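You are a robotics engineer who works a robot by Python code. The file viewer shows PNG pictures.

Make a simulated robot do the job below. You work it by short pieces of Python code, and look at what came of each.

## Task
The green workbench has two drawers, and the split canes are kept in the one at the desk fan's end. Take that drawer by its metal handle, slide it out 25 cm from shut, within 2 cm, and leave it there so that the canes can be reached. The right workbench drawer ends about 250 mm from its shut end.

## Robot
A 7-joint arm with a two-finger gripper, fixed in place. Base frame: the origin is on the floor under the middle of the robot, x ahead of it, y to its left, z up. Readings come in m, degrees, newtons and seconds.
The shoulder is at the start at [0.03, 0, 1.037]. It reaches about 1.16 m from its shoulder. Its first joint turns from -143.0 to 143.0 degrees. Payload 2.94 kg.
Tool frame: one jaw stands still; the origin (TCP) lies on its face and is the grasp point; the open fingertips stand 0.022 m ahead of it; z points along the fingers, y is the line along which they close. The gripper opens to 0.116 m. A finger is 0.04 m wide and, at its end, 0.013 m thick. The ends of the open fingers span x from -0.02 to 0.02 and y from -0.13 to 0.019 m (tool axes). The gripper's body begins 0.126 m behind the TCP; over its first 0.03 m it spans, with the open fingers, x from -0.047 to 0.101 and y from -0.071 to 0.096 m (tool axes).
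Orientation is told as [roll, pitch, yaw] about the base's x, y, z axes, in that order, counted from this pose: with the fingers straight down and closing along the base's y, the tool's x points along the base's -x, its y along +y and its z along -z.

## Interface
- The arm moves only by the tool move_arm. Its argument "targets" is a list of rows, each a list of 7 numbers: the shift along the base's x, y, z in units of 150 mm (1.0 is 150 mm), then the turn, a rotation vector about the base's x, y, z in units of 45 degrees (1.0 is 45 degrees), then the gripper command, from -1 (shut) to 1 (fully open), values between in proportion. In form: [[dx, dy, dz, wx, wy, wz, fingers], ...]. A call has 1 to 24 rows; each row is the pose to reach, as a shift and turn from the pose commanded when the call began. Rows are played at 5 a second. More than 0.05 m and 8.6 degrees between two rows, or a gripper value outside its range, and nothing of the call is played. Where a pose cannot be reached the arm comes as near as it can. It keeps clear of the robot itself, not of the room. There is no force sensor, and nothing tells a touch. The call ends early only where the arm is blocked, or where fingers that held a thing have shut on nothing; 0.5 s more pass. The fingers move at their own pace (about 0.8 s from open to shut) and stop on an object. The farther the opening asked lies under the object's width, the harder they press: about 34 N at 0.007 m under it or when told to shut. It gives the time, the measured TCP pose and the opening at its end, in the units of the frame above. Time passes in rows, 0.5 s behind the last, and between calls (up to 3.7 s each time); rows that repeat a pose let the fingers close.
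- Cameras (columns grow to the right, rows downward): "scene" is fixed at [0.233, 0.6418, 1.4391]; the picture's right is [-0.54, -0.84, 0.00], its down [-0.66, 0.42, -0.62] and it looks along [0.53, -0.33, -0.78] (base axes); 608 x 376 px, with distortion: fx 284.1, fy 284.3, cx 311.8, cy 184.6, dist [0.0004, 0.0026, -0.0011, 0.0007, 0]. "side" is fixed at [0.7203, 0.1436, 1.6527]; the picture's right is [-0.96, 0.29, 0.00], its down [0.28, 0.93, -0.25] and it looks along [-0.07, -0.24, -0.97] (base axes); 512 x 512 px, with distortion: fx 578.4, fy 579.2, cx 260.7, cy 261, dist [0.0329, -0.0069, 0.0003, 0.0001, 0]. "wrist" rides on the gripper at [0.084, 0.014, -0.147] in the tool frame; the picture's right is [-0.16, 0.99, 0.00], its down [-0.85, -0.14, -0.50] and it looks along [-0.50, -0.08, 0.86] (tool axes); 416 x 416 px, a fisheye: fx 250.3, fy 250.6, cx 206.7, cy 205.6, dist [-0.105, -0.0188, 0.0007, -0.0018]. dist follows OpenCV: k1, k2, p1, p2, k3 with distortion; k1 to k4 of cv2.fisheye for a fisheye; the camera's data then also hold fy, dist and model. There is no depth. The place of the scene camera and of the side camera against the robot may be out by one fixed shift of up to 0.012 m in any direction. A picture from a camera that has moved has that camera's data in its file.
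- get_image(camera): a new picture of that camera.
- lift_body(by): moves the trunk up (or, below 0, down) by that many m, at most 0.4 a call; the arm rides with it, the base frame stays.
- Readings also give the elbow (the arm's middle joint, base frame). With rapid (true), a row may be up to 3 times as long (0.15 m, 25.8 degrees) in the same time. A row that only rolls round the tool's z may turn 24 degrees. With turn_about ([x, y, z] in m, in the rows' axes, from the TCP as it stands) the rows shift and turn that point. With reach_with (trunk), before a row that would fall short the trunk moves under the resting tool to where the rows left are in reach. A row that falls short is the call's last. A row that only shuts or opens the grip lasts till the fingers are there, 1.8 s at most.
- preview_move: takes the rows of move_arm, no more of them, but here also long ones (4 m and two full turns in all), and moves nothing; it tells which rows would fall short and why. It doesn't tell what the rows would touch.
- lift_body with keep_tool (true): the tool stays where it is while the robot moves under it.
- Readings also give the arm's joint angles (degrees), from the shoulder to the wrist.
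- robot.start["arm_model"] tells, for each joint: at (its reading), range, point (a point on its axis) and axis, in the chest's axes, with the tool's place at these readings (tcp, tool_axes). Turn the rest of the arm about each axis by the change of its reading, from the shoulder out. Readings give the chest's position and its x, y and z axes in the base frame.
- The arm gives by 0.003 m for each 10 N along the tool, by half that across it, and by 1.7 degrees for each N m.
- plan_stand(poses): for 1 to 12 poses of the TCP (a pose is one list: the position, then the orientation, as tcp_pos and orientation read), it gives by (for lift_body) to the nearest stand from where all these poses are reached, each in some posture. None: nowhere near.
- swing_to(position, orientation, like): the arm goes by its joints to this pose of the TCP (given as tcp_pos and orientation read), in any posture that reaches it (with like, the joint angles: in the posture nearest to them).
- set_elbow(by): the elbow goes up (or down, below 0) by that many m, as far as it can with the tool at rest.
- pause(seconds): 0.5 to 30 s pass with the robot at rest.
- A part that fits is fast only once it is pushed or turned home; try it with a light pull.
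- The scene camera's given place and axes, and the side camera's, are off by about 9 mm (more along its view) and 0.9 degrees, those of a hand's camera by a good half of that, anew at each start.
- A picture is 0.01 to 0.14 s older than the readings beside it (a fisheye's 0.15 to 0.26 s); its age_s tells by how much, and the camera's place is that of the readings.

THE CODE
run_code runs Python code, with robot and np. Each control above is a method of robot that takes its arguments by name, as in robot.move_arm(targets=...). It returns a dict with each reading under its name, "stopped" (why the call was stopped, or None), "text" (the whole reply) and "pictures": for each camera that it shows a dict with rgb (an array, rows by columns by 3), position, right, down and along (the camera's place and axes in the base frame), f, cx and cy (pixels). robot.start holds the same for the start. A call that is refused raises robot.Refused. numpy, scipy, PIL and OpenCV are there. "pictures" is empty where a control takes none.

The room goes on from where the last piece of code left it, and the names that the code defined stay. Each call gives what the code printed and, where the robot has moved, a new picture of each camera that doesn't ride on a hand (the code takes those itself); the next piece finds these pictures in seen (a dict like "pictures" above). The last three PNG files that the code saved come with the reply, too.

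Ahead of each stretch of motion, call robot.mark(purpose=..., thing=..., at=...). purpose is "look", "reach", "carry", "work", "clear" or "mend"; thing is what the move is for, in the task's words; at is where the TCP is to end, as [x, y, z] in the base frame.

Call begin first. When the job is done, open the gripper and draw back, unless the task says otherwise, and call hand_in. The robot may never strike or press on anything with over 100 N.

Request:
begin()

```text
The code runs in /workdir/runs/start0.
time_s: 0.0
tcp_pos: [0.6236, 0.0251, 0.9557]
orientation: [0.0, 0.1, -0.1]
width: 0.1161
joint angles: [-3.5, 16.5, 0.9, 17.2, -1.4, 20.5, 2.7]
elbow: [0.4396, 0.0173, 1.3962]
trunk travel left (down, up): [-0.215, 0.275]
chest position: [0.0036, 0.0003, 1.1202]
chest axes: [[1.0, 0.0004, -0.0021], [-0.0004, 1.0, -0.0001], [0.0021, 0.0001, 1.0]]
at 0 s; pictures: scene, side
```

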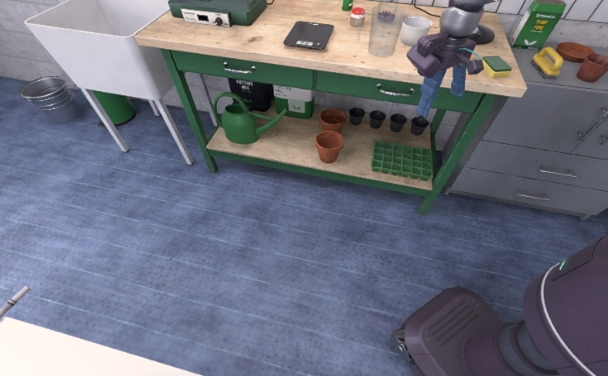

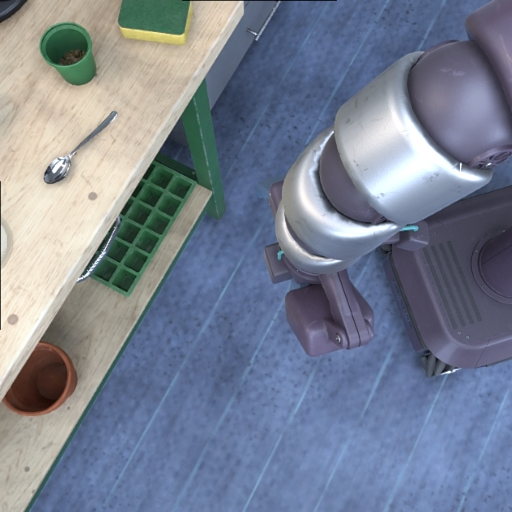

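```python
from PIL import Image
import cv2, json
print({k:v for k,v in robot.start.items() if k not in('pictures','text')})
P0={}
for c in ['scene','side','wrist']:
    r=robot.get_image(camera=c)
    p=r['pictures'][c]; P0[c]=p
    print(c,{k:v for k,v in p.items() if k!='rgb'})
def save(img,name,box=None,s=2):
    im=Image.fromarray(img)
    if box: im=im.crop(box)
    im=im.resize((int(im.width*s),int(im.height*s)),Image.BICUBIC); im.save(name)
save(P0['scene']['rgb'],'a.png',(280,0,608,220),4)
save(P0['side']['rgb'],'b.png',None,2)
save(P0['wrist']['rgb'],'c.png',None,2)
```

```text
{'stopped': None, 'time_s': 0.0, 'tcp_pos': [0.6236, 0.0251, 0.9557], 'orientation': [0.0, 0.1, -0.1], 'width': 0.1161, 'joint angles': [-3.5, 16.5, 0.9, 17.2, -1.4, 20.5, 2.7], 'elbow': [0.4396, 0.0173, 1.3962], 'trunk travel left (down, up)': [-0.215, 0.275], 'chest position': [0.0036, 0.0003, 1.1202], 'chest axes': [[1.0, 0.0004, -0.0021], [-0.0004, 1.0, -0.0001], [0.0021, 0.0001, 1.0]], 'arm_model': {'at': [-3.49, 16.51, 0.95, 17.21, -1.41, 20.53, 2.69], 'range': [[-141.0, 141.0], [-24.0, 37.0], [-36.0, 36.0], [-17.0, 37.0], [-164.0, 164.0], [-39.0, 39.0], [-172.0, 172.0]], 'point': [[0.0278, -0.0001, -0.084], [0.0838, 0.0033, 0.1237], [0.1872, 0.0085, 0.2124], [0.4361, 0.016, 0.2781], [0.4961, 0.0188, 0.2458], [0.6187, 0.0246, 0.1019], [0.6189, 0.0246, 0.0419]], 'axis': [[0.0021, 0.0001, -1.0], [-0.1825, 2.9944, -0.0001], [1.299, 0.0791, -1.5187], [-0.1428, 3.9965, 0.086], [0.88, 0.0416, -0.4731], [-0.1419, 2.9966, -0.0003], [0.003, 0.0, -1.0]], 'slides': [False, False, False, False, False, False, False], 'tcp': [0.6195, 0.0246, -0.1611], 'tool_axes': [[-1.0, -0.0004, -0.003], [-0.0004, 1.0, 0.0], [0.003, 0.0, -1.0]]}}
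scene {'position': array([0.233 , 0.6418, 1.4391]), 'right': array([-0.5355, -0.8445,  0.    ]), 'down': array([-0.6614,  0.4194, -0.6218]), 'along': array([ 0.5251, -0.333 , -0.7832]), 'f': 284.1, 'cx': 311.8, 'cy': 184.6, 'fy': 284.3, 'dist': array([ 0.0004,  0.0026, -0.0011,  0.0007,  0.    ]), 'model': 'radial', 'age_s': 0.066}
side {'position': array([0.7203, 0.1436, 1.6527]), 'right': array([-0.9571,  0.2897,  0.    ]), 'down': array([ 0.2805,  0.9266, -0.2503]), 'along': array([-0.0725, -0.2396, -0.9682]), 'f': 578.4, 'cx': 260.7, 'cy': 261.0, 'fy': 579.2, 'dist': array([ 0.0329, -0.0069,  0.0003,  0.0001,  0.    ]), 'model': 'radial', 'age_s': 0.073}
wrist {'position': array([0.5399, 0.0386, 1.105 ]), 'right': array([ 0.1651,  0.9863, -0.001 ]), 'down': array([ 0.853 , -0.1424,  0.502 ]), 'along': array([ 0.495 , -0.0838, -0.8648]), 'f': 250.3, 'cx': 206.7, 'cy': 205.6, 'fy': 250.6, 'dist': array([-0.105 , -0.0188,  0.0007, -0.0018]), 'model': 'fisheye', 'age_s': 0.198}
at 0 s; pictures: a.png, b.png, c.png
```

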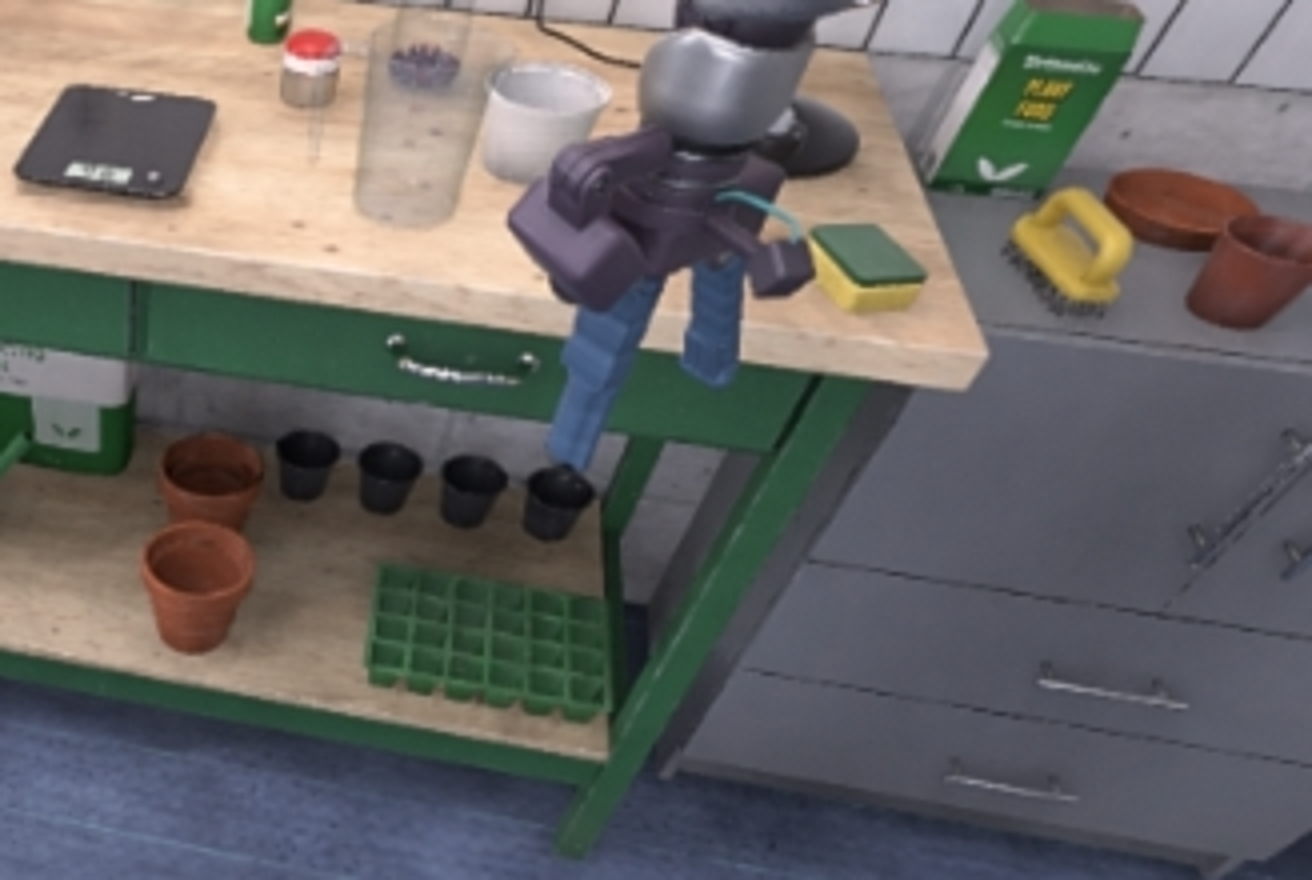

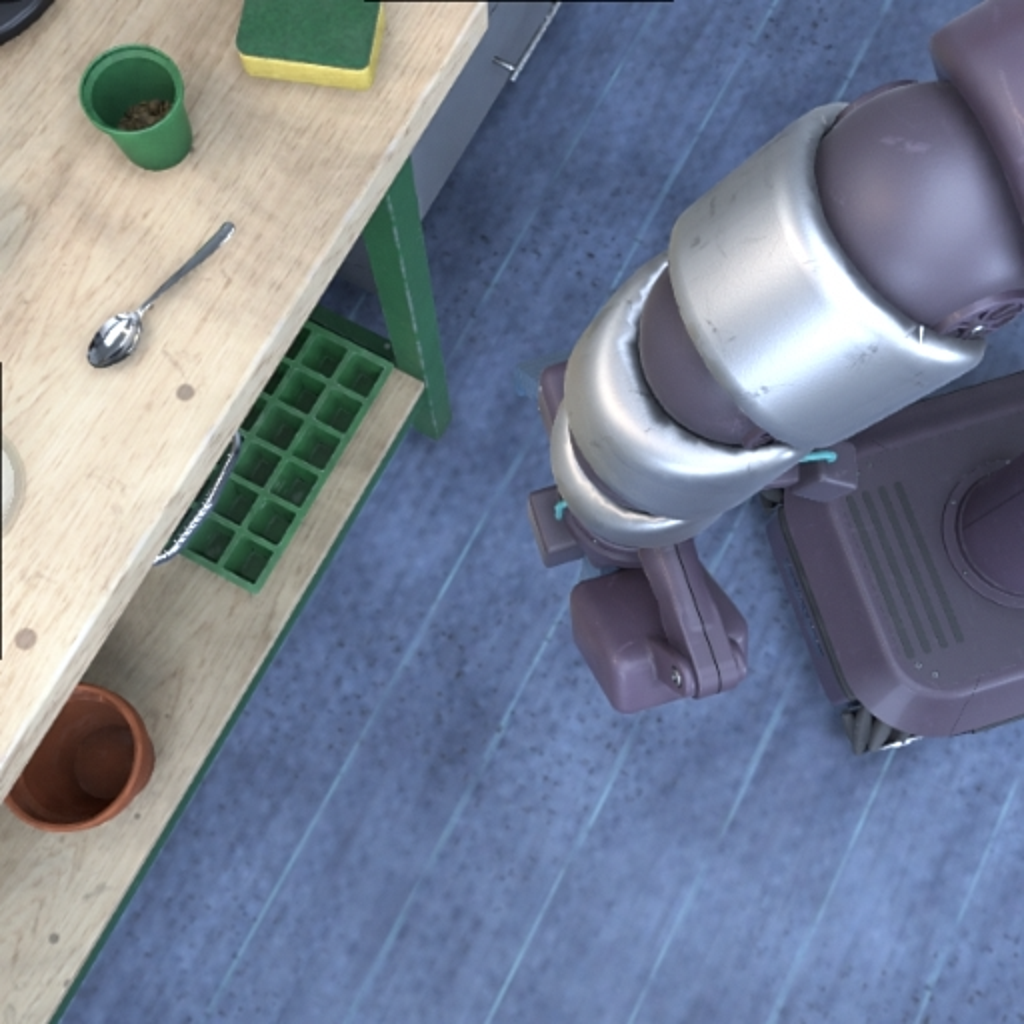

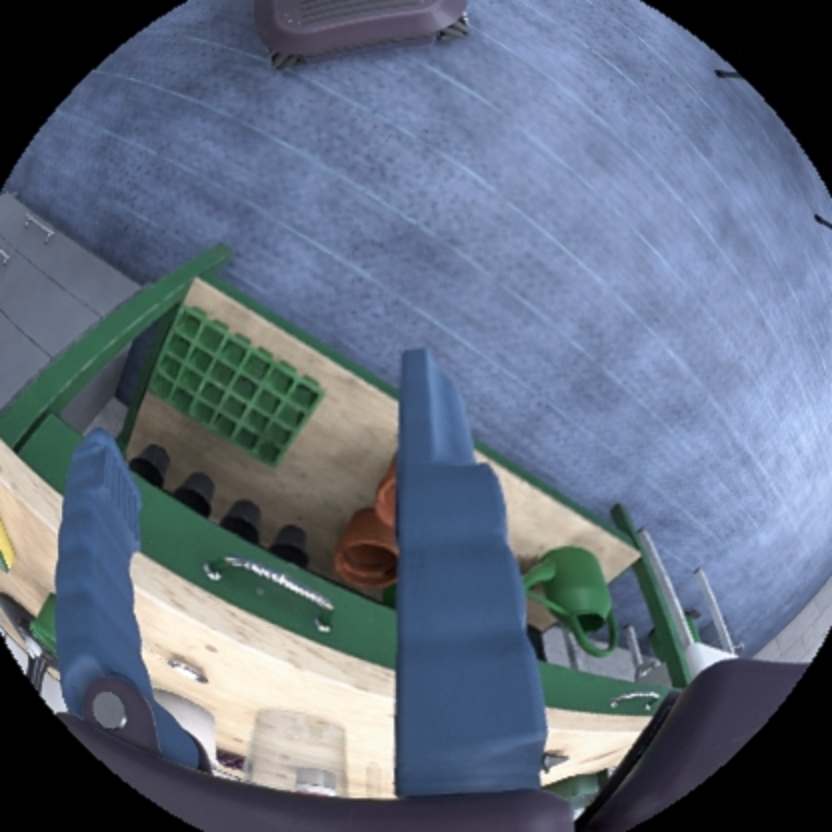

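```python
from scipy.spatial.transform import Rotation as Rot
def ray(p,uv):
    K=np.array([[p['f'],0,p['cx']],[0,p['fy'],p['cy']],[0,0,1.]])
    pts=np.array(uv,float).reshape(-1,1,2)
    if p['model']=='fisheye': n=cv2.fisheye.undistortPoints(pts,K,np.array(p['dist']))
    else: n=cv2.undistortPoints(pts,K,np.array(p['dist']))
    n=n.reshape(-1,2)
    d=n[:,:1]*p['right']+n[:,1:]*p['down']+p['along']
    d/=np.linalg.norm(d,axis=1)[:,None]
    return d.squeeze()
def proj(p,X):
    X=np.array(X,float).reshape(-1,3)-p['position']
    C=np.stack([X@p['right'],X@p['down'],X@p['along']],1)
    K=np.array([[p['f'],0,p['cx']],[0,p['fy'],p['cy']],[0,0,1.]])
    if p['model']=='fisheye': u,_=cv2.fisheye.projectPoints(C.reshape(-1,1,3),np.zeros(3),np.zeros(3),K,np.array(p['dist']))
    else: u,_=cv2.projectPoints(C,np.zeros(3),np.zeros(3),K,np.array(p['dist']))
    return u.reshape(-1,2).squeeze()
def tri(obs):
    A=np.zeros((3,3));b=np.zeros(3)
    for p,uv in obs:
        d=ray(p,uv);M=np.eye(3)-np.outer(d,d);A+=M;b+=M@p['position']
    X=np.linalg.solve(A,b)
    return X,[np.round(proj(p,X)-uv,1) for p,uv in obs]
def onz(p,uv,z):
    d=ray(p,uv); return p['position']+d*((z-p['position'][2])/d[...,2])[...,None]
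save(P0['scene']['rgb'],'a.png',(360,65,430,115),14)
save(P0['side']['rgb'],'b.png',(60,200,140,300),10)
save(P0['wrist']['rgb'],'c.png',(90,260,180,330),11)
```

```text
at 0 s; pictures: a.png, b.png, c.png
```

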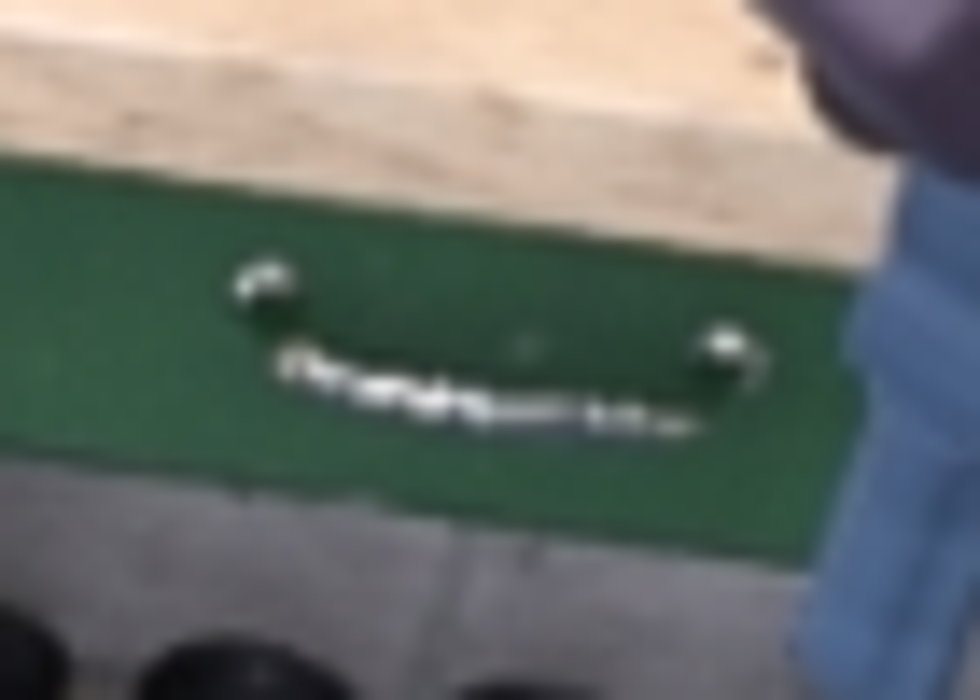

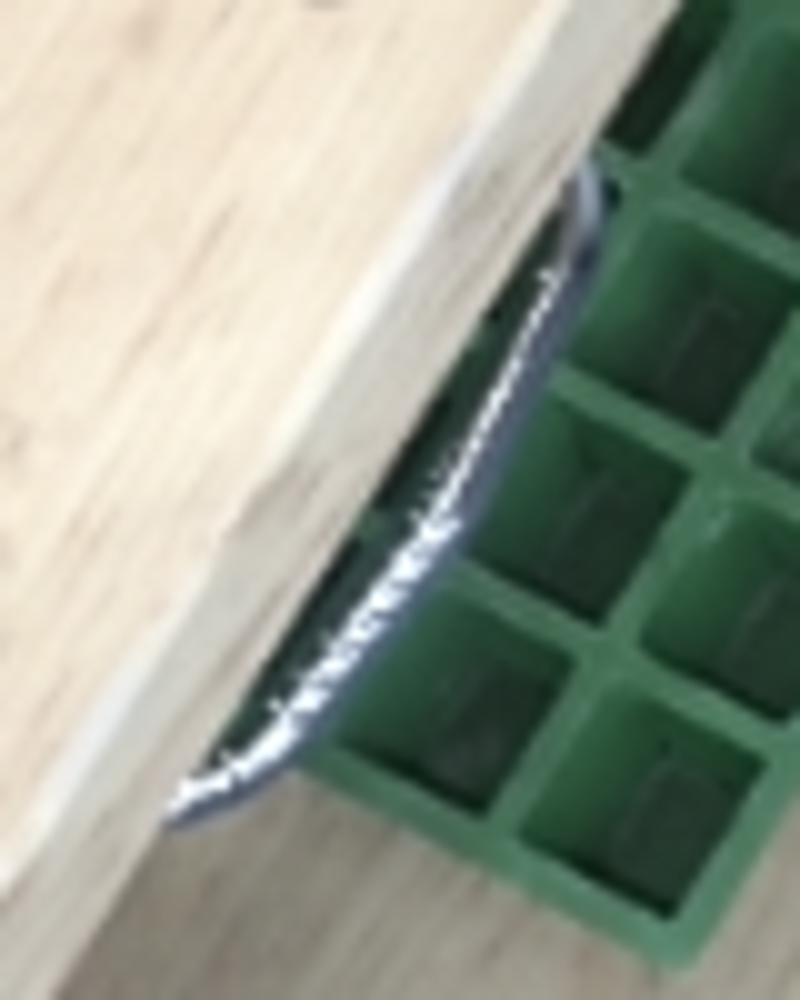

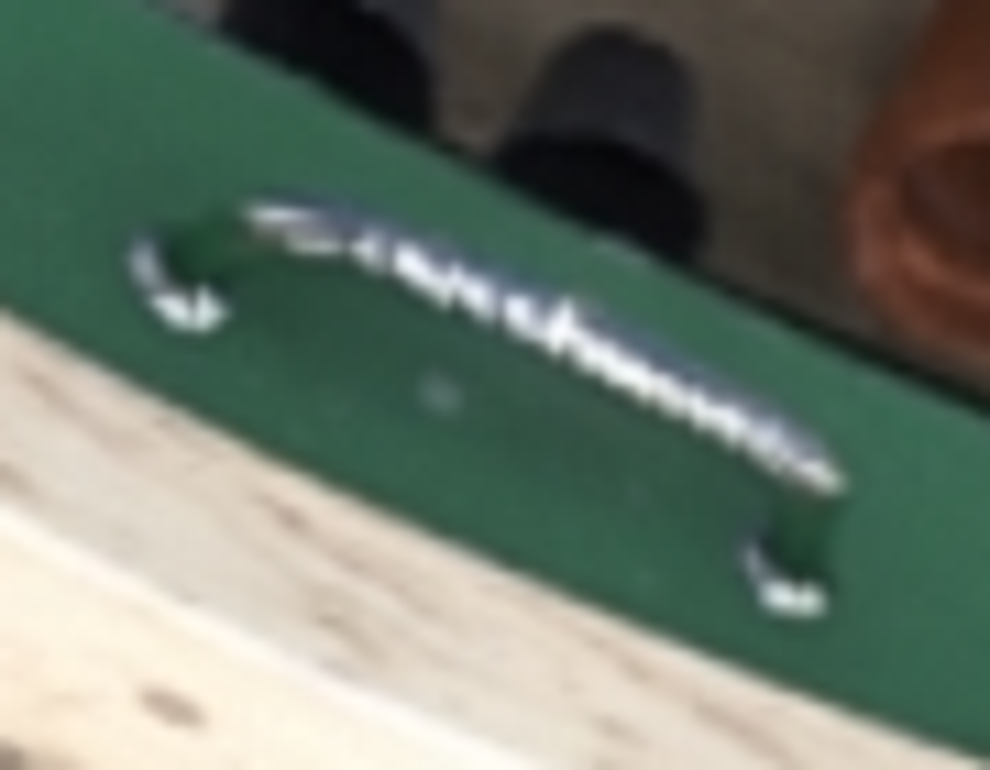

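```python
np.set_printoptions(precision=4,suppress=True)
S,D,W=P0['scene'],P0['side'],P0['wrist']
L=tri([(S,(378.8,85.6)),(W,(161.3,311.3))]);R_=tri([(S,(411.5,90.2)),(W,(105.9,285.0))])
print('L',L,'R',R_)
print('M',tri([(S,(394.1,93.6)),(W,(140,289)),(D,(102.5,254))]))
print('M',tri([(W,(140,289)),(D,(102.5,254))]))
print('M',tri([(S,(394.1,93.6)),(D,(102.5,254))]))
print('M',tri([(S,(394.1,93.6)),(W,(140,289))]))
# corner of top
print('corner',tri([(S,(280+989/4-.5,352/4-.5)),(D,(243,1))]))
print('foot',tri([(S,(280+570/4-.5,855/4-.5)),(D,(219,217)),(W,(112,122))]))
print('tray',tri([(S,(280+366/4-.5,664/4-.5)),(D,(127.5,296)),(W,(162,192))]))
print('tray2',tri([(S,(280+611/4-.5,712/4-.5)),(D,(196.5,181.5)),(W,(92,152))]))
# edge directions
for z in [0.86]:
    a=onz(D,[(0,381),(237,0)],z);print(a,np.degrees(np.arctan2(*(a[0]-a[1])[[1,0]])))
    a=onz(S,[(135,37),(526.5,87.5)],z);print(a,np.degrees(np.arctan2(*(a[0]-a[1])[[1,0]])))
save(P0['scene']['rgb'],'a.png',(100,0,400,220),4)
save(P0['wrist']['rgb'],'c.png',(0,200,208,416),5)
save(P0['scene']['rgb'],'b.png',(400,0,540,100),8)
```

```text
L (array([ 0.9478, -0.1266,  0.8007]), [array([-0. , -1.2]), array([ 0.3, -2. ])]) R (array([ 0.8662, -0.2274,  0.7907]), [array([-0.2, -1.5]), array([ 0.1, -2.6])])
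M (array([ 0.8857, -0.1535,  0.7884]), [array([-0.2, -0.9]), array([ 0.7, -1.8]), array([ 0.1, -1.1])])
M (array([ 0.8847, -0.1517,  0.7941]), [array([ 0.9, -0. ]), array([ 0. , -1.2])])
M (array([ 0.886 , -0.1545,  0.7837]), [array([-0.4, -0. ]), array([ 0.5, -0.8])])
M (array([ 0.8876, -0.1562,  0.7865]), [array([-0.2, -1. ]), array([ 0. , -1.8])])
corner (array([ 0.5706, -0.4514,  0.8791]), [array([ 1.2, -0.2]), array([-1.1,  2. ])])
foot (array([ 0.6679, -0.4553, -0.058 ]), [array([1.4, 0.8]), array([ 2.1, -1.4]), array([1.7, 2.7])])
tray (array([ 0.949 , -0.2069,  0.2624]), [array([0.8, 1.5]), array([1.9, 0.9]), array([-0.3,  3.5])])
tray2 (array([ 0.717 , -0.4517,  0.2468]), [array([1.3, 0.2]), array([-1. ,  2.2]), array([-0.1,  0.4])])
[[ 1.0416  0.0046  0.86  ]
 [ 0.5729 -0.4735  0.86  ]] 45.57424962509938
[[ 1.7397  0.6104  0.86  ]
 [ 0.584  -0.4832  0.86  ]] 43.41639114576911
at 0 s; pictures: a.png, c.png, b.png
```

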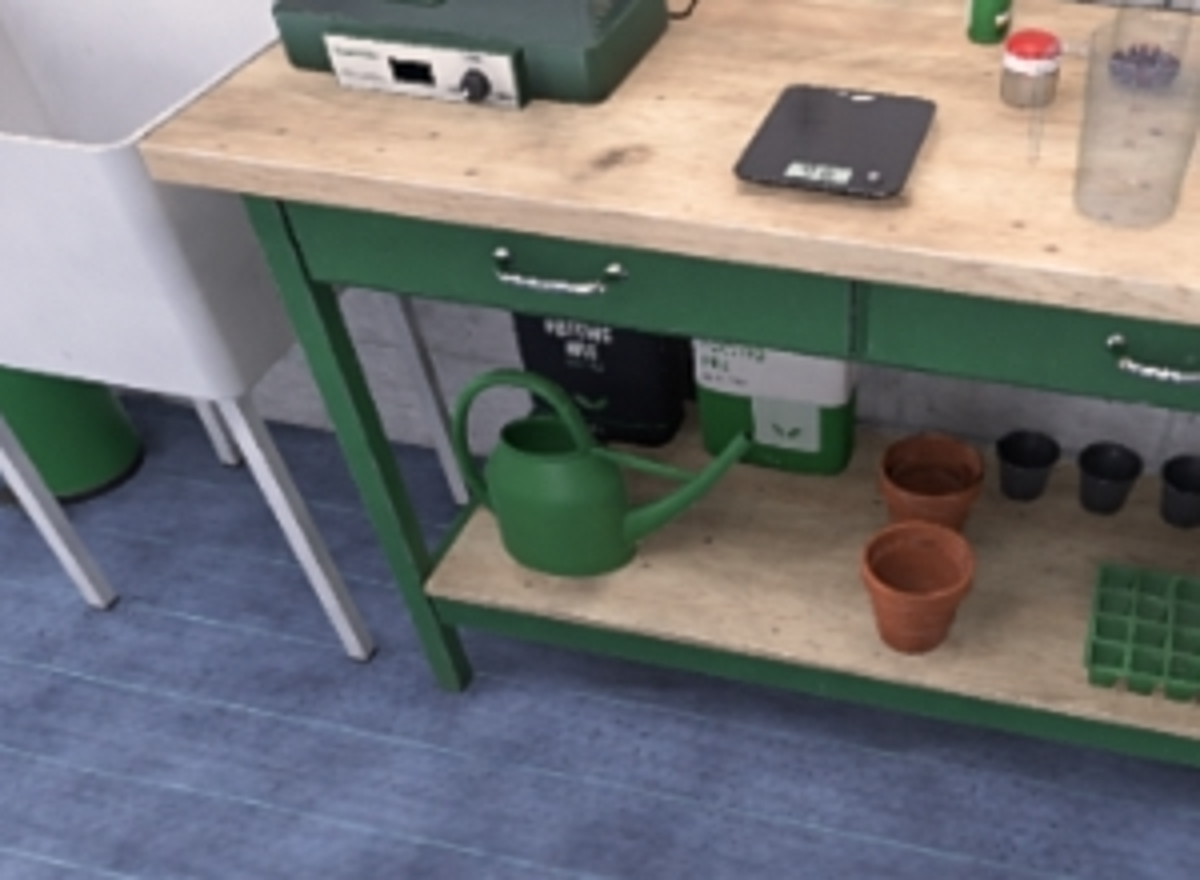

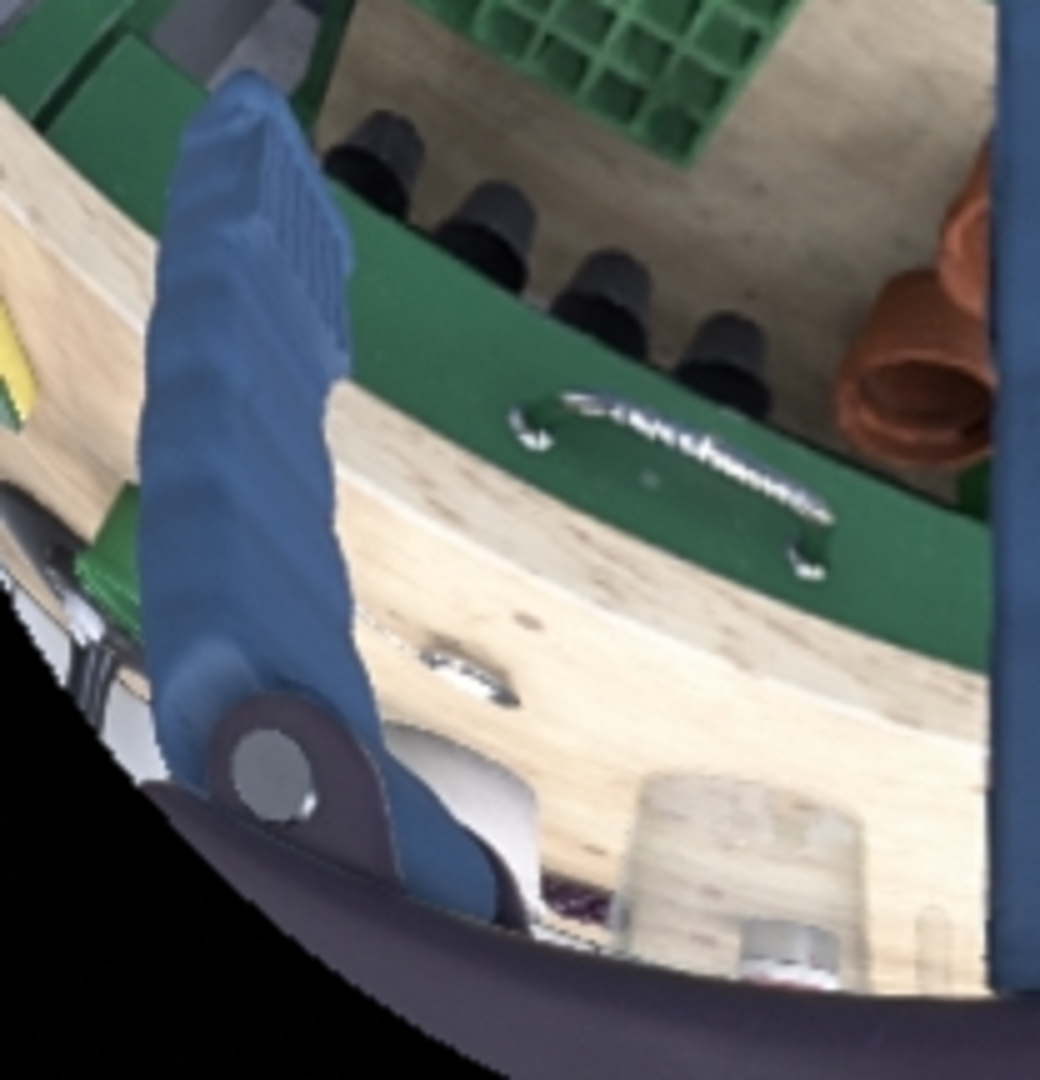

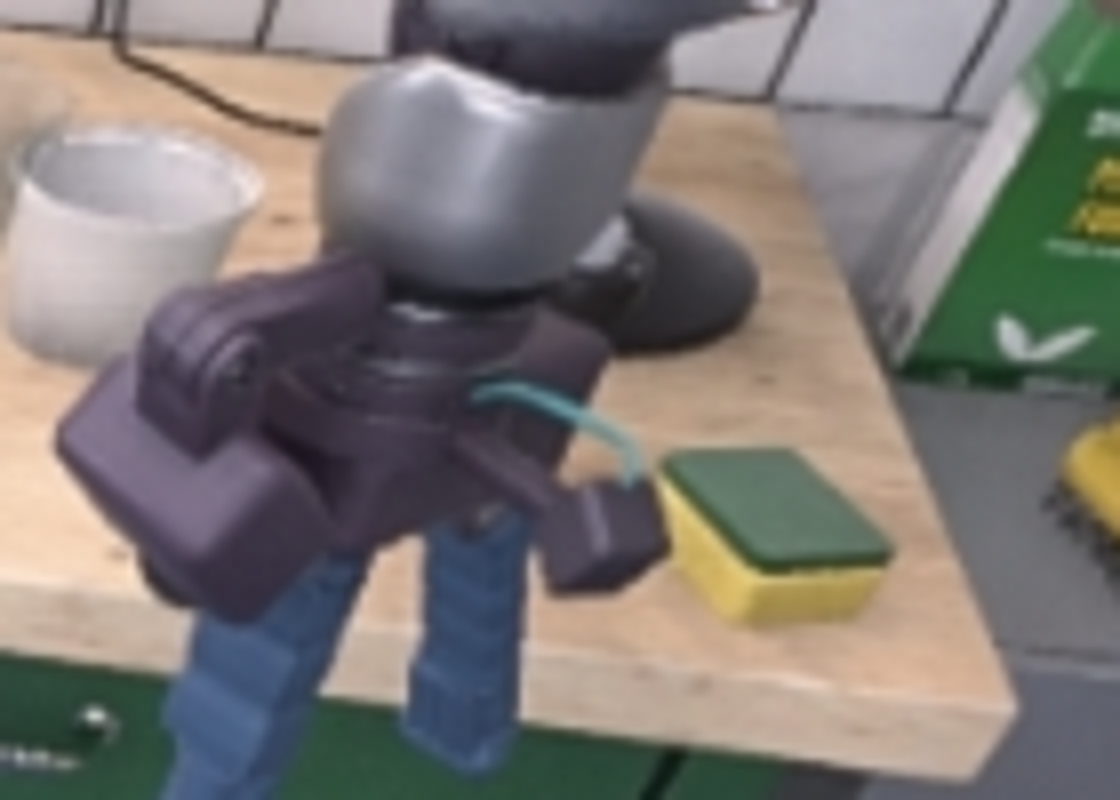

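```python
R0=np.diag([-1.,1,-1])
def rpy(Rm): return Rot.from_matrix(Rm@R0.T).as_euler('xyz',degrees=True)
def Rof(o): return Rot.from_euler('xyz',o,degrees=True).as_matrix()@R0
def toolR(head,pitch,yup):
    h,p=np.radians([head,pitch])
    z=np.array([np.cos(h)*np.cos(p),np.sin(h)*np.cos(p),-np.sin(p)])
    y=np.array([np.cos(h)*np.sin(p),np.sin(h)*np.sin(p),np.cos(p)])*(1 if yup else -1)
    return np.stack([np.cross(y,z),y,z],1)
H=np.array([0.886,-0.154,0.789]); n=np.array([-.7071,.7071,0])
for yup in (0,1):
  for head,pitch in [(-45,0),(-45,10),(-45,20),(-45,30),(-35,10),(-35,20),(-25,15)]:
    o=rpy(toolR(head,pitch,yup))
    r=robot.plan_stand(poses=[list(map(float,[*(H+n*s),*o])) for s in (-0.005,0.1,0.25,0.33)])
    print(yup,head,pitch,o.round(1),r['text'])
```

```text
0 -45 0 [-90.   0.  45.] by: -0.1
0 -45 10 [-80.   0.  45.] by: -0.1
0 -45 20 [-70.   0.  45.] by: 0.0
0 -45 30 [-60.   0.  45.] by: 0.0
0 -35 10 [-80.   0.  55.] by: 0.0
0 -35 20 [-70.   0.  55.] by: 0.0
0 -25 15 [-75.   0.  65.] by: 0.0
1 -45 0 [  90.    0. -135.] by: -0.1
1 -45 10 [  80.    0. -135.] by: -0.1
1 -45 20 [  70.    0. -135.] by: 0.0
1 -45 30 [  60.    0. -135.] by: 0.0
1 -35 10 [  80.    0. -125.] by: 0.0
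1 -35 20 [  70.    0. -125.] by: 0.0
1 -25 15 [  75.    0. -115.] by: 0.0
at 0 s; pictures: scene, side
```

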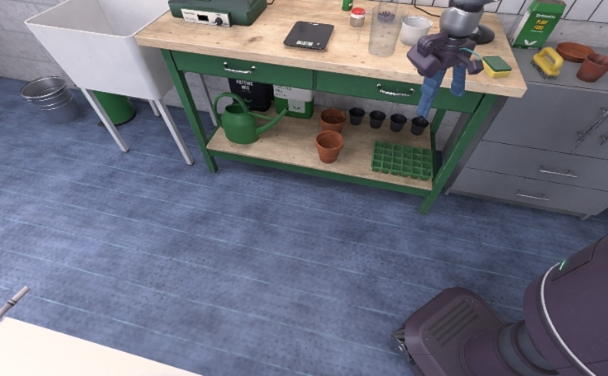

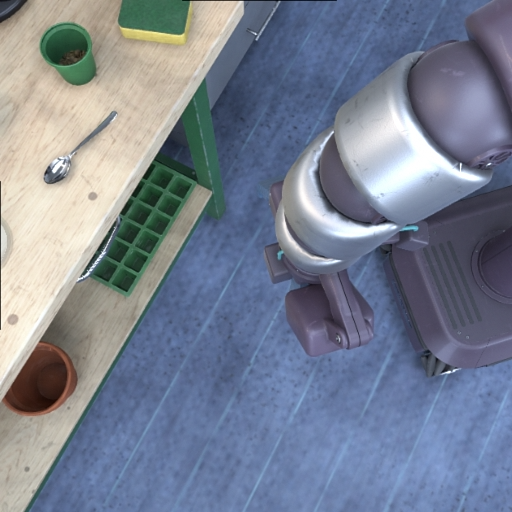

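```python
from scipy.ndimage import map_coordinates, gaussian_filter
def edgefit(p,A,B,rng=4,N=60,draw=None):
    # A,B pixel ends; great-circle sampling, strongest colour gradient
    a,b=ray(p,A),ray(p,B)
    img=gaussian_filter(p['rgb'].astype(float),(0.6,0.6,0))
    ts=np.linspace(0,1,N)
    U=proj(p,p['position']+np.outer(1-ts,a)+np.outer(ts,b))
    T=np.gradient(U,axis=0);T/=np.linalg.norm(T,axis=1)[:,None];Nn=T[:,::-1]*[1,-1]
    out=[]
    ss=np.arange(-rng,rng+.01,.1)
    for u,nn in zip(U,Nn):
        q=u+np.outer(ss,nn)
        v=np.stack([map_coordinates(img[...,c],[q[:,1],q[:,0]],order=3,mode='nearest') for c in range(3)],1)
        g=np.linalg.norm(np.gradient(v,axis=0),axis=1)
        out.append(q[g.argmax()])
    out=np.array(out);d=ray(p,out);k=np.ones(N,bool)
    for i in range(6):
        nn=np.linalg.svd(d[k])[2][2];e=np.abs(d@nn)*p['f'];k=e<max(2.5*np.median(e),.3)
    h=np.cross(nn,[0,0,1]);h*=np.sign(h[0])
    return nn,np.degrees(np.arctan2(h[1],h[0])),k.sum(),np.median(e),out[k][[0,-1]]
for nm,p,A,B in [('side top lower',D,(3,397),(200,86)),('side shelf rail',D,(33,508),(203,218)),
   ('scene top lower',S,(165,49),(410,82)),('scene drawer bottom',S,(185,71),(412,104)),('scene shelf',S,(210,149),(428,190)),
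   ('wrist shelf',W,(100,139),(196,200)),('wrist shelf2',W,(243,228),(316,274)),('wrist top lower',W,(73,278),(195,333))]:
    print(nm,edgefit(p,A,B,3))
cur=np.array(robot.start['tcp_pos']);Rc=Rof(robot.start['orientation'])
def row(p,Rm,g,p0,Rr): return [*map(float,(np.array(p)-p0)/.15),*map(float,Rot.from_matrix(Rm@Rr.T).as_rotvec(degrees=True)/45),float(g)]
for yup in (0,1):
  for pitch in (10,15,20,25):
    Rg=toolR(-45,pitch,yup)
    rows=[row(H+n*s,Rg,0,cur,Rc) for s in (0.08,-0.005,0.25,0.33)]
    print(yup,pitch,robot.preview_move(targets=rows)['text'])
```

```text
side top lower (array([ 0.6597, -0.6572,  0.3645]), np.float64(45.10636233157246), np.int64(56), np.float64(0.0475840246371216), array([[  3.0975, 397.0338],
       [198.8979,  85.3346]]))
side shelf rail (array([-0.6866,  0.6837, -0.2471]), np.float64(45.122400915605965), np.int64(58), np.float64(0.07615074139280077), array([[ 30.9373, 506.7438],
       [201.5266, 217.1465]]))
scene top lower (array([-0.3434,  0.3683, -0.864 ]), np.float64(42.998700736184254), np.int64(60), np.float64(0.0750216482302698), array([[165.0836,  48.5158],
       [409.9477,  82.4093]]))
scene drawer bottom (array([-0.3827,  0.4083, -0.8288]), np.float64(43.14620439954301), np.int64(50), np.float64(0.11794681472903423), array([[189.1104,  71.5122],
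       [411.9144, 104.606 ]]))
scene shelf (array([ 0.5194, -0.5481,  0.6556]), np.float64(43.463911827995396), np.int64(55), np.float64(0.13400366954932305), array([[210.0891, 148.6175],
       [428.1073, 189.4188]]))
wrist shelf (array([ 0.6386, -0.6403,  0.4268]), np.float64(44.92323904237224), np.int64(60), np.float64(0.08341581656250927), array([[ 99.8224, 139.2782],
       [196.5193, 199.1666]]))
wrist shelf2 (array([ 0.6386, -0.6387,  0.4292]), np.float64(44.99535359360135), np.int64(54), np.float64(0.08363053651581262), array([[242.9333, 228.0892],
       [315.2209, 272.6798]]))
wrist top lower (array([ 0.394 , -0.3893,  0.8326]), np.float64(45.33933993650442), np.int64(60), np.float64(0.06783766185561373), array([[ 72.9276, 278.0975],
       [194.5781, 334.2405]]))
0 10 would fall short: row 2 (row 2: joint 2 at its end (1 is at the shoulder); short by 0.03 m and 0.0 degrees; another posture of the arm reaches the last pose; with reach_with the robot looks for a place from which the rows are in reach)
0 15 every row is in reach
0 20 every row is in reach
0 25 every row is in reach
1 10 would fall short: row 2 (row 2: joint 2 at its end (1 is at the shoulder); short by 0.032 m and 0.0 degrees; another posture of the arm reaches the last pose; with reach_with the robot looks for a place from which the rows are in reach)
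1 15 every row is in reach
1 20 every row is in reach
1 25 every row is in reach
at 0 s; pictures: scene, side
```

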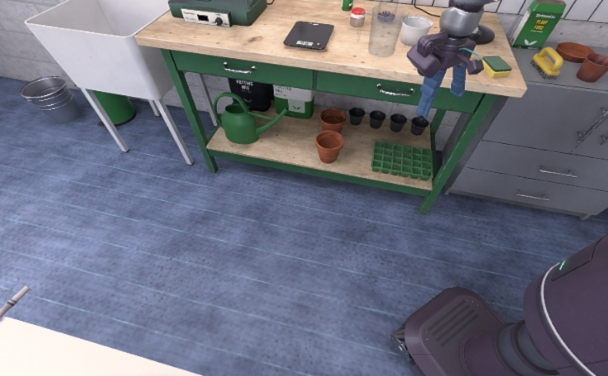

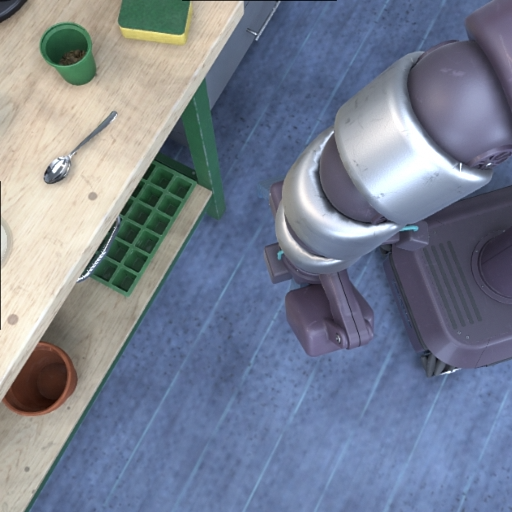

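```python
Rg=toolR(-45,18,0)
H=np.array([0.8855,-0.153,0.791])
pre=H+Rg[:,1]*0.014-Rg[:,2]*0.075
cmd_p,cmd_R=cur.copy(),Rc.copy()
def G(w): return w/0.116*2-1
def ease(N):
    t=np.arange(1,N+1)/N; return t*t*(3-2*t)
rv=Rot.from_matrix(Rg@Rc.T).as_rotvec();print(np.degrees(np.linalg.norm(rv)),pre)
rows=[row(cur+(pre-cur)*s,Rot.from_rotvec(rv*s).as_matrix()@Rc,G(0.116+(0.04-0.116)*min(1,s*1.4)),cmd_p,cmd_R) for s in ease(17)]
pv=robot.preview_move(targets=rows)['text'];print(pv)
if 'every row' in pv:
    robot.mark(purpose='reach',thing='metal handle of the right workbench drawer',at=H.tolist())
    r=robot.move_arm(targets=rows);print(r['text'])
    cmd_p,cmd_R=pre.copy(),Rg.copy()
    W1=robot.get_image(camera='wrist')['pictures']['wrist']
    save(W1['rgb'],'c.png',None,2.5)
    print(proj(W1,[H,L[0],R_[0]]))
```

```text
83.34337850429337 [ 0.832  -0.0995  0.8009]
every row is in reach
time_s: 4.7
tcp_pos: [0.8315, -0.098, 0.8032]
orientation: [-71.9, 0.2, 45.2]
width: 0.0398
joint angles: [15.7, 33.7, -19.1, 10.2, -99.8, 22.2, 46.6]
elbow: [0.4799, 0.062, 1.0708]
joints allow a turn about the tool's z of: [130.0, -220.0]
trunk travel left (down, up): [-0.215, 0.275]
chest position: [0.002, -0.0001, 1.1213]
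chest axes: [[1.0, 0.0001, -0.0024], [-0.0001, 1.0, -0.0001], [0.0024, 0.0001, 1.0]]
[[195.999  166.878 ]
 [191.8933 212.6766]
 [175.3132  99.0951]]
at 5 s; pictures: scene, side, c.png
```

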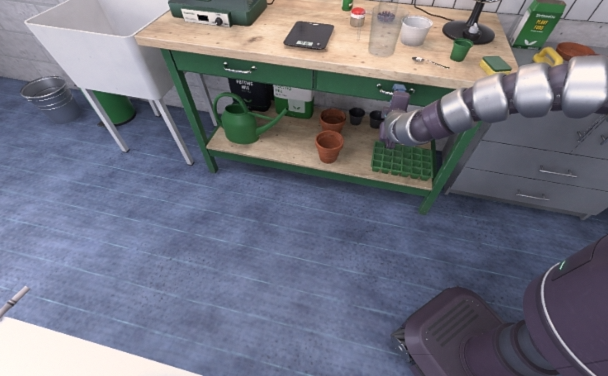

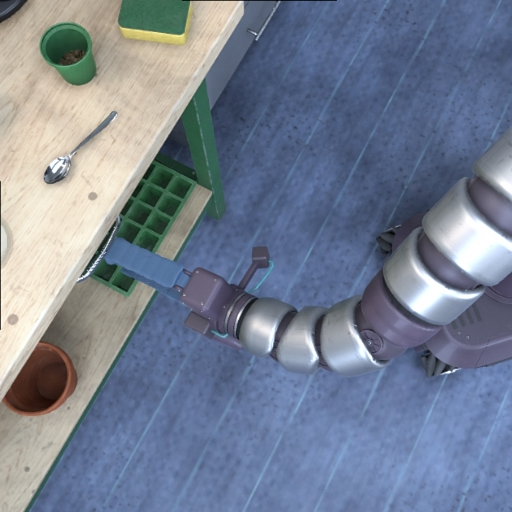

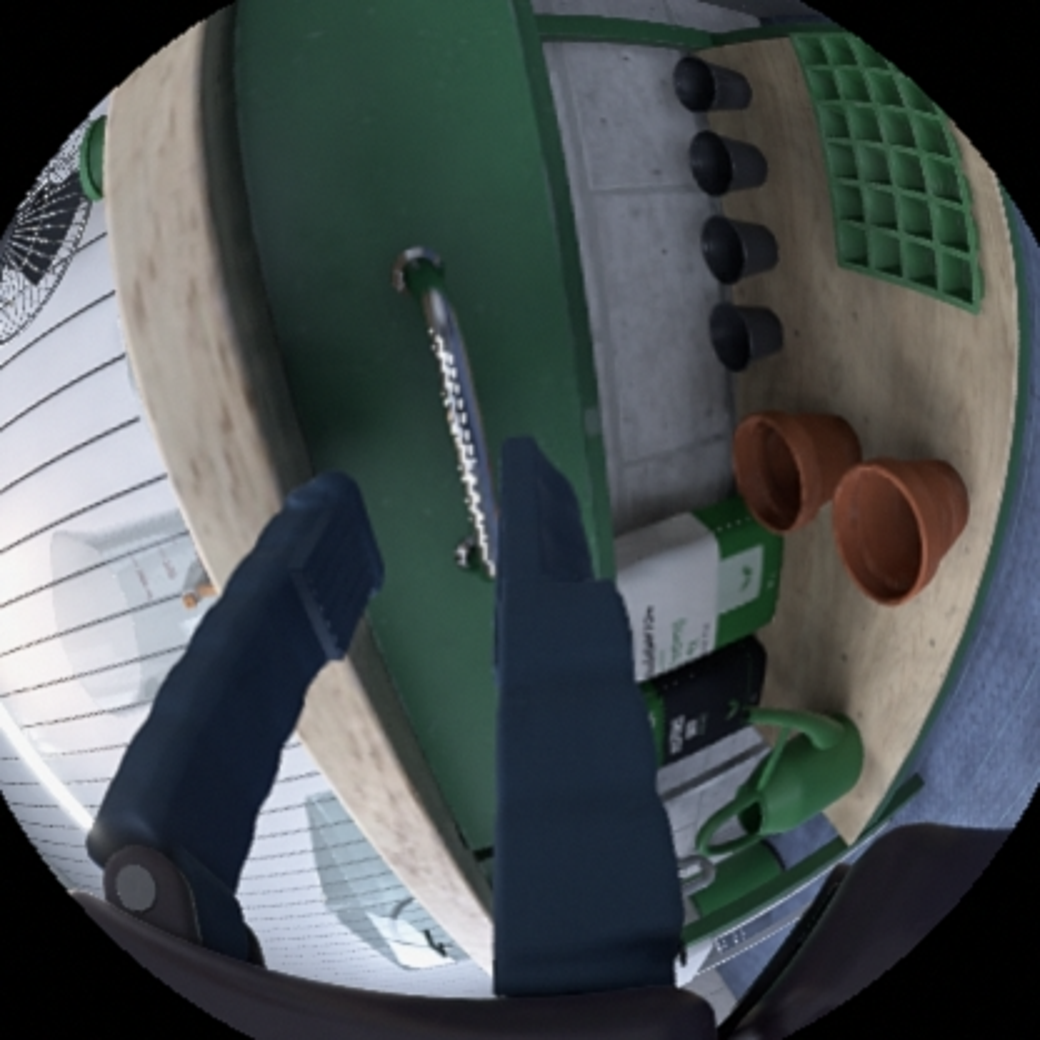

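```python
W1=robot.get_image(camera='wrist');print(W1['text']);W1=W1['pictures']['wrist']
D1,S1=seen['side'],seen['scene']
save(W1['rgb'],'c.png',(130,85,250,245),7)
save(D1['rgb'],'b.png',(60,190,220,330),7)
print('R',tri([(W1,(166.8,107.5)),(W,(105.9,285.0))]))
print('L',tri([(W1,(187.5,221.5)),(W,(161.3,311.3))]))
print('tray',tri([(W1,(392,124.5)),(W,(162,192))]))
print('tray back',tri([(W1,(335,106)),(W,(137.5,233.5))]))
print(edgefit(W1,(216,20),(245,230),4))
print(edgefit(W1,(44,45),(80,215),4))
```

```text
taken
R (array([ 0.8642, -0.2201,  0.8021]), [array([-0.5, -2.4]), array([1.1, 0.6])])
L (array([ 0.9415, -0.1204,  0.8104]), [array([-1.8, -2.7]), array([ 1.6, -0.2])])
tray (array([ 0.8029, -0.1206,  0.555 ]), [array([ 2.6, -0.6]), array([-0.3,  2. ])])
tray back (array([ 1.0682, -0.327 ,  0.3271]), [array([-0.8, -1.7]), array([1.2, 0.1])])
(array([-0.2697,  0.2809, -0.9211]), np.float64(43.83557186411225), np.int64(56), np.float64(0.14588118730250016), array([[216.6052,  19.8699],
       [246.2934, 229.9026]]))
(array([ 0.2426, -0.247 , -0.9382]), np.float64(44.49173570220818), np.int64(60), np.float64(0.9963040925571618), array([[ 43.9103,  44.9864],
       [ 78.8177, 215.5362]]))
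at 5 s; pictures: c.png, b.png
```

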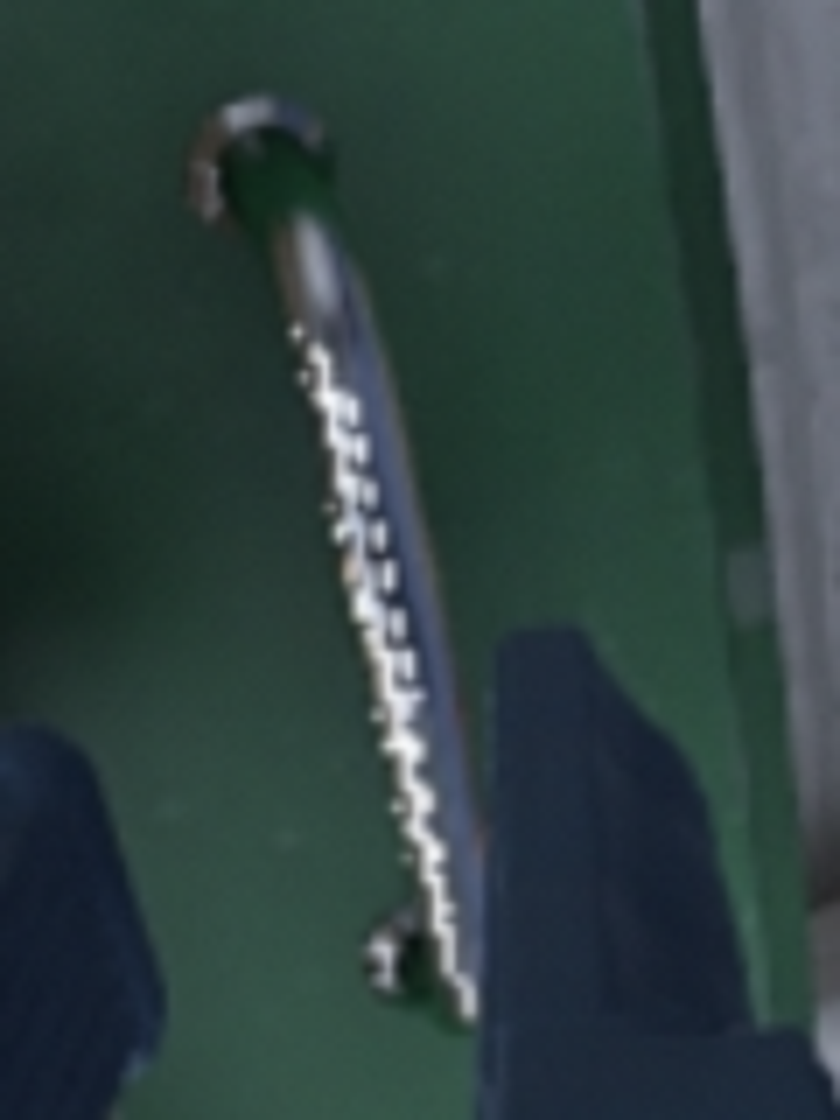

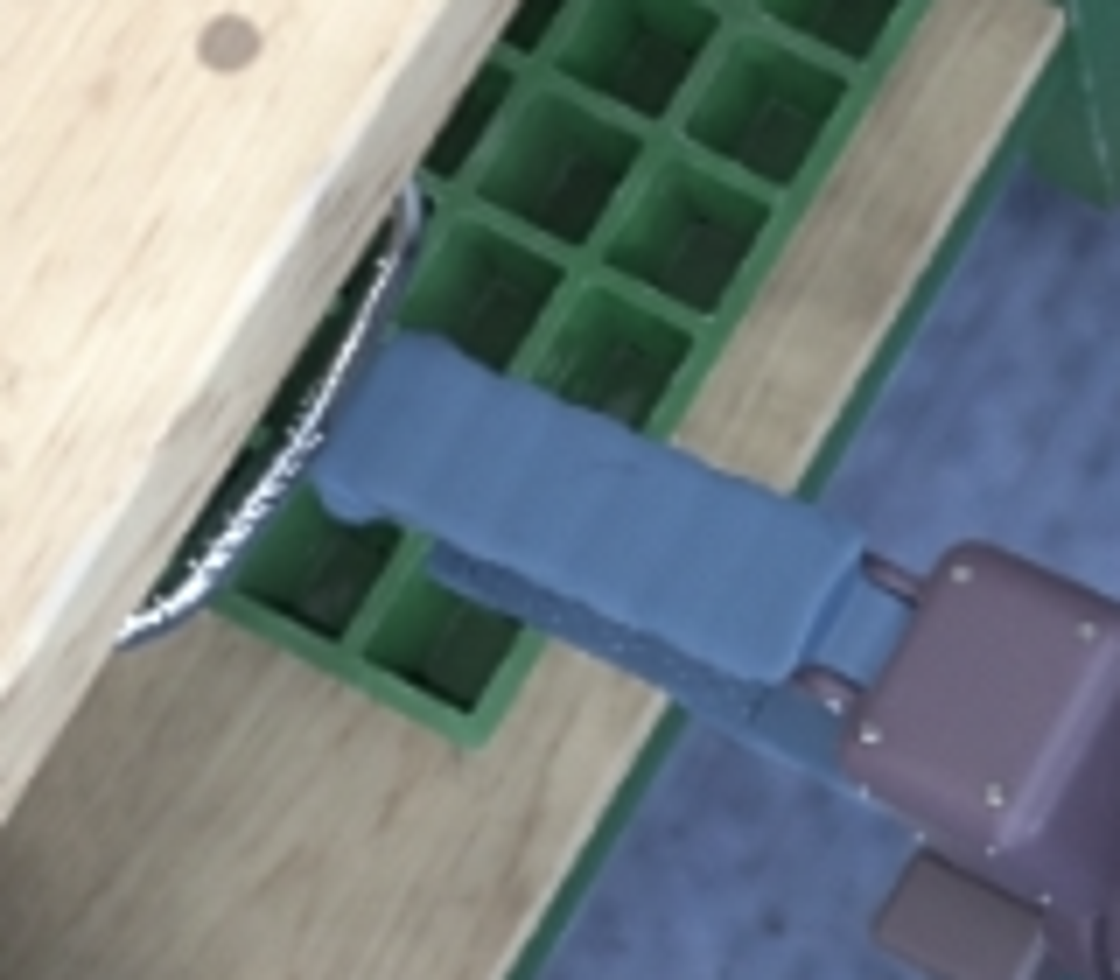

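```python
tp=np.array(r['tcp_pos']);tR=Rof(r['orientation'])
def T(q,tp_=None,tR_=None): return (tp if tp_ is None else tp_)+np.array(q)@(tR if tR_ is None else tR_).T
pts=T([[.02,0,.022],[-.02,0,.022],[.02,.013,.022],[-.02,.013,.022],[.02,-.04,.022],[-.02,-.04,.022],[0,0,0],[0,0,-.126],[0,0,-.203]])
def overlay(p,pts,box,s,name,col=(255,0,0)):
    im=np.array(Image.fromarray(p['rgb']).crop(box).resize(((box[2]-box[0])*s,(box[3]-box[1])*s),Image.BICUBIC))
    for i,u in enumerate(np.atleast_2d(proj(p,pts))):
        q=tuple(int(v) for v in ((u+.5-box[:2])*s))
        cv2.circle(im,q,4,col,-1);cv2.putText(im,str(i),(q[0]+5,q[1]-5),0,.6,(255,255,0),1)
    Image.fromarray(im).save(name)
overlay(D1,np.vstack([pts,H]),(60,190,280,350),5,'b.png')
overlay(W1,np.vstack([pts[:7],H]),(100,85,270,290),5,'c.png')
overlay(S1,np.vstack([pts,H]),(360,65,450,155),11,'a.png')
```

```text
at 5 s; pictures: b.png, c.png, a.png
```

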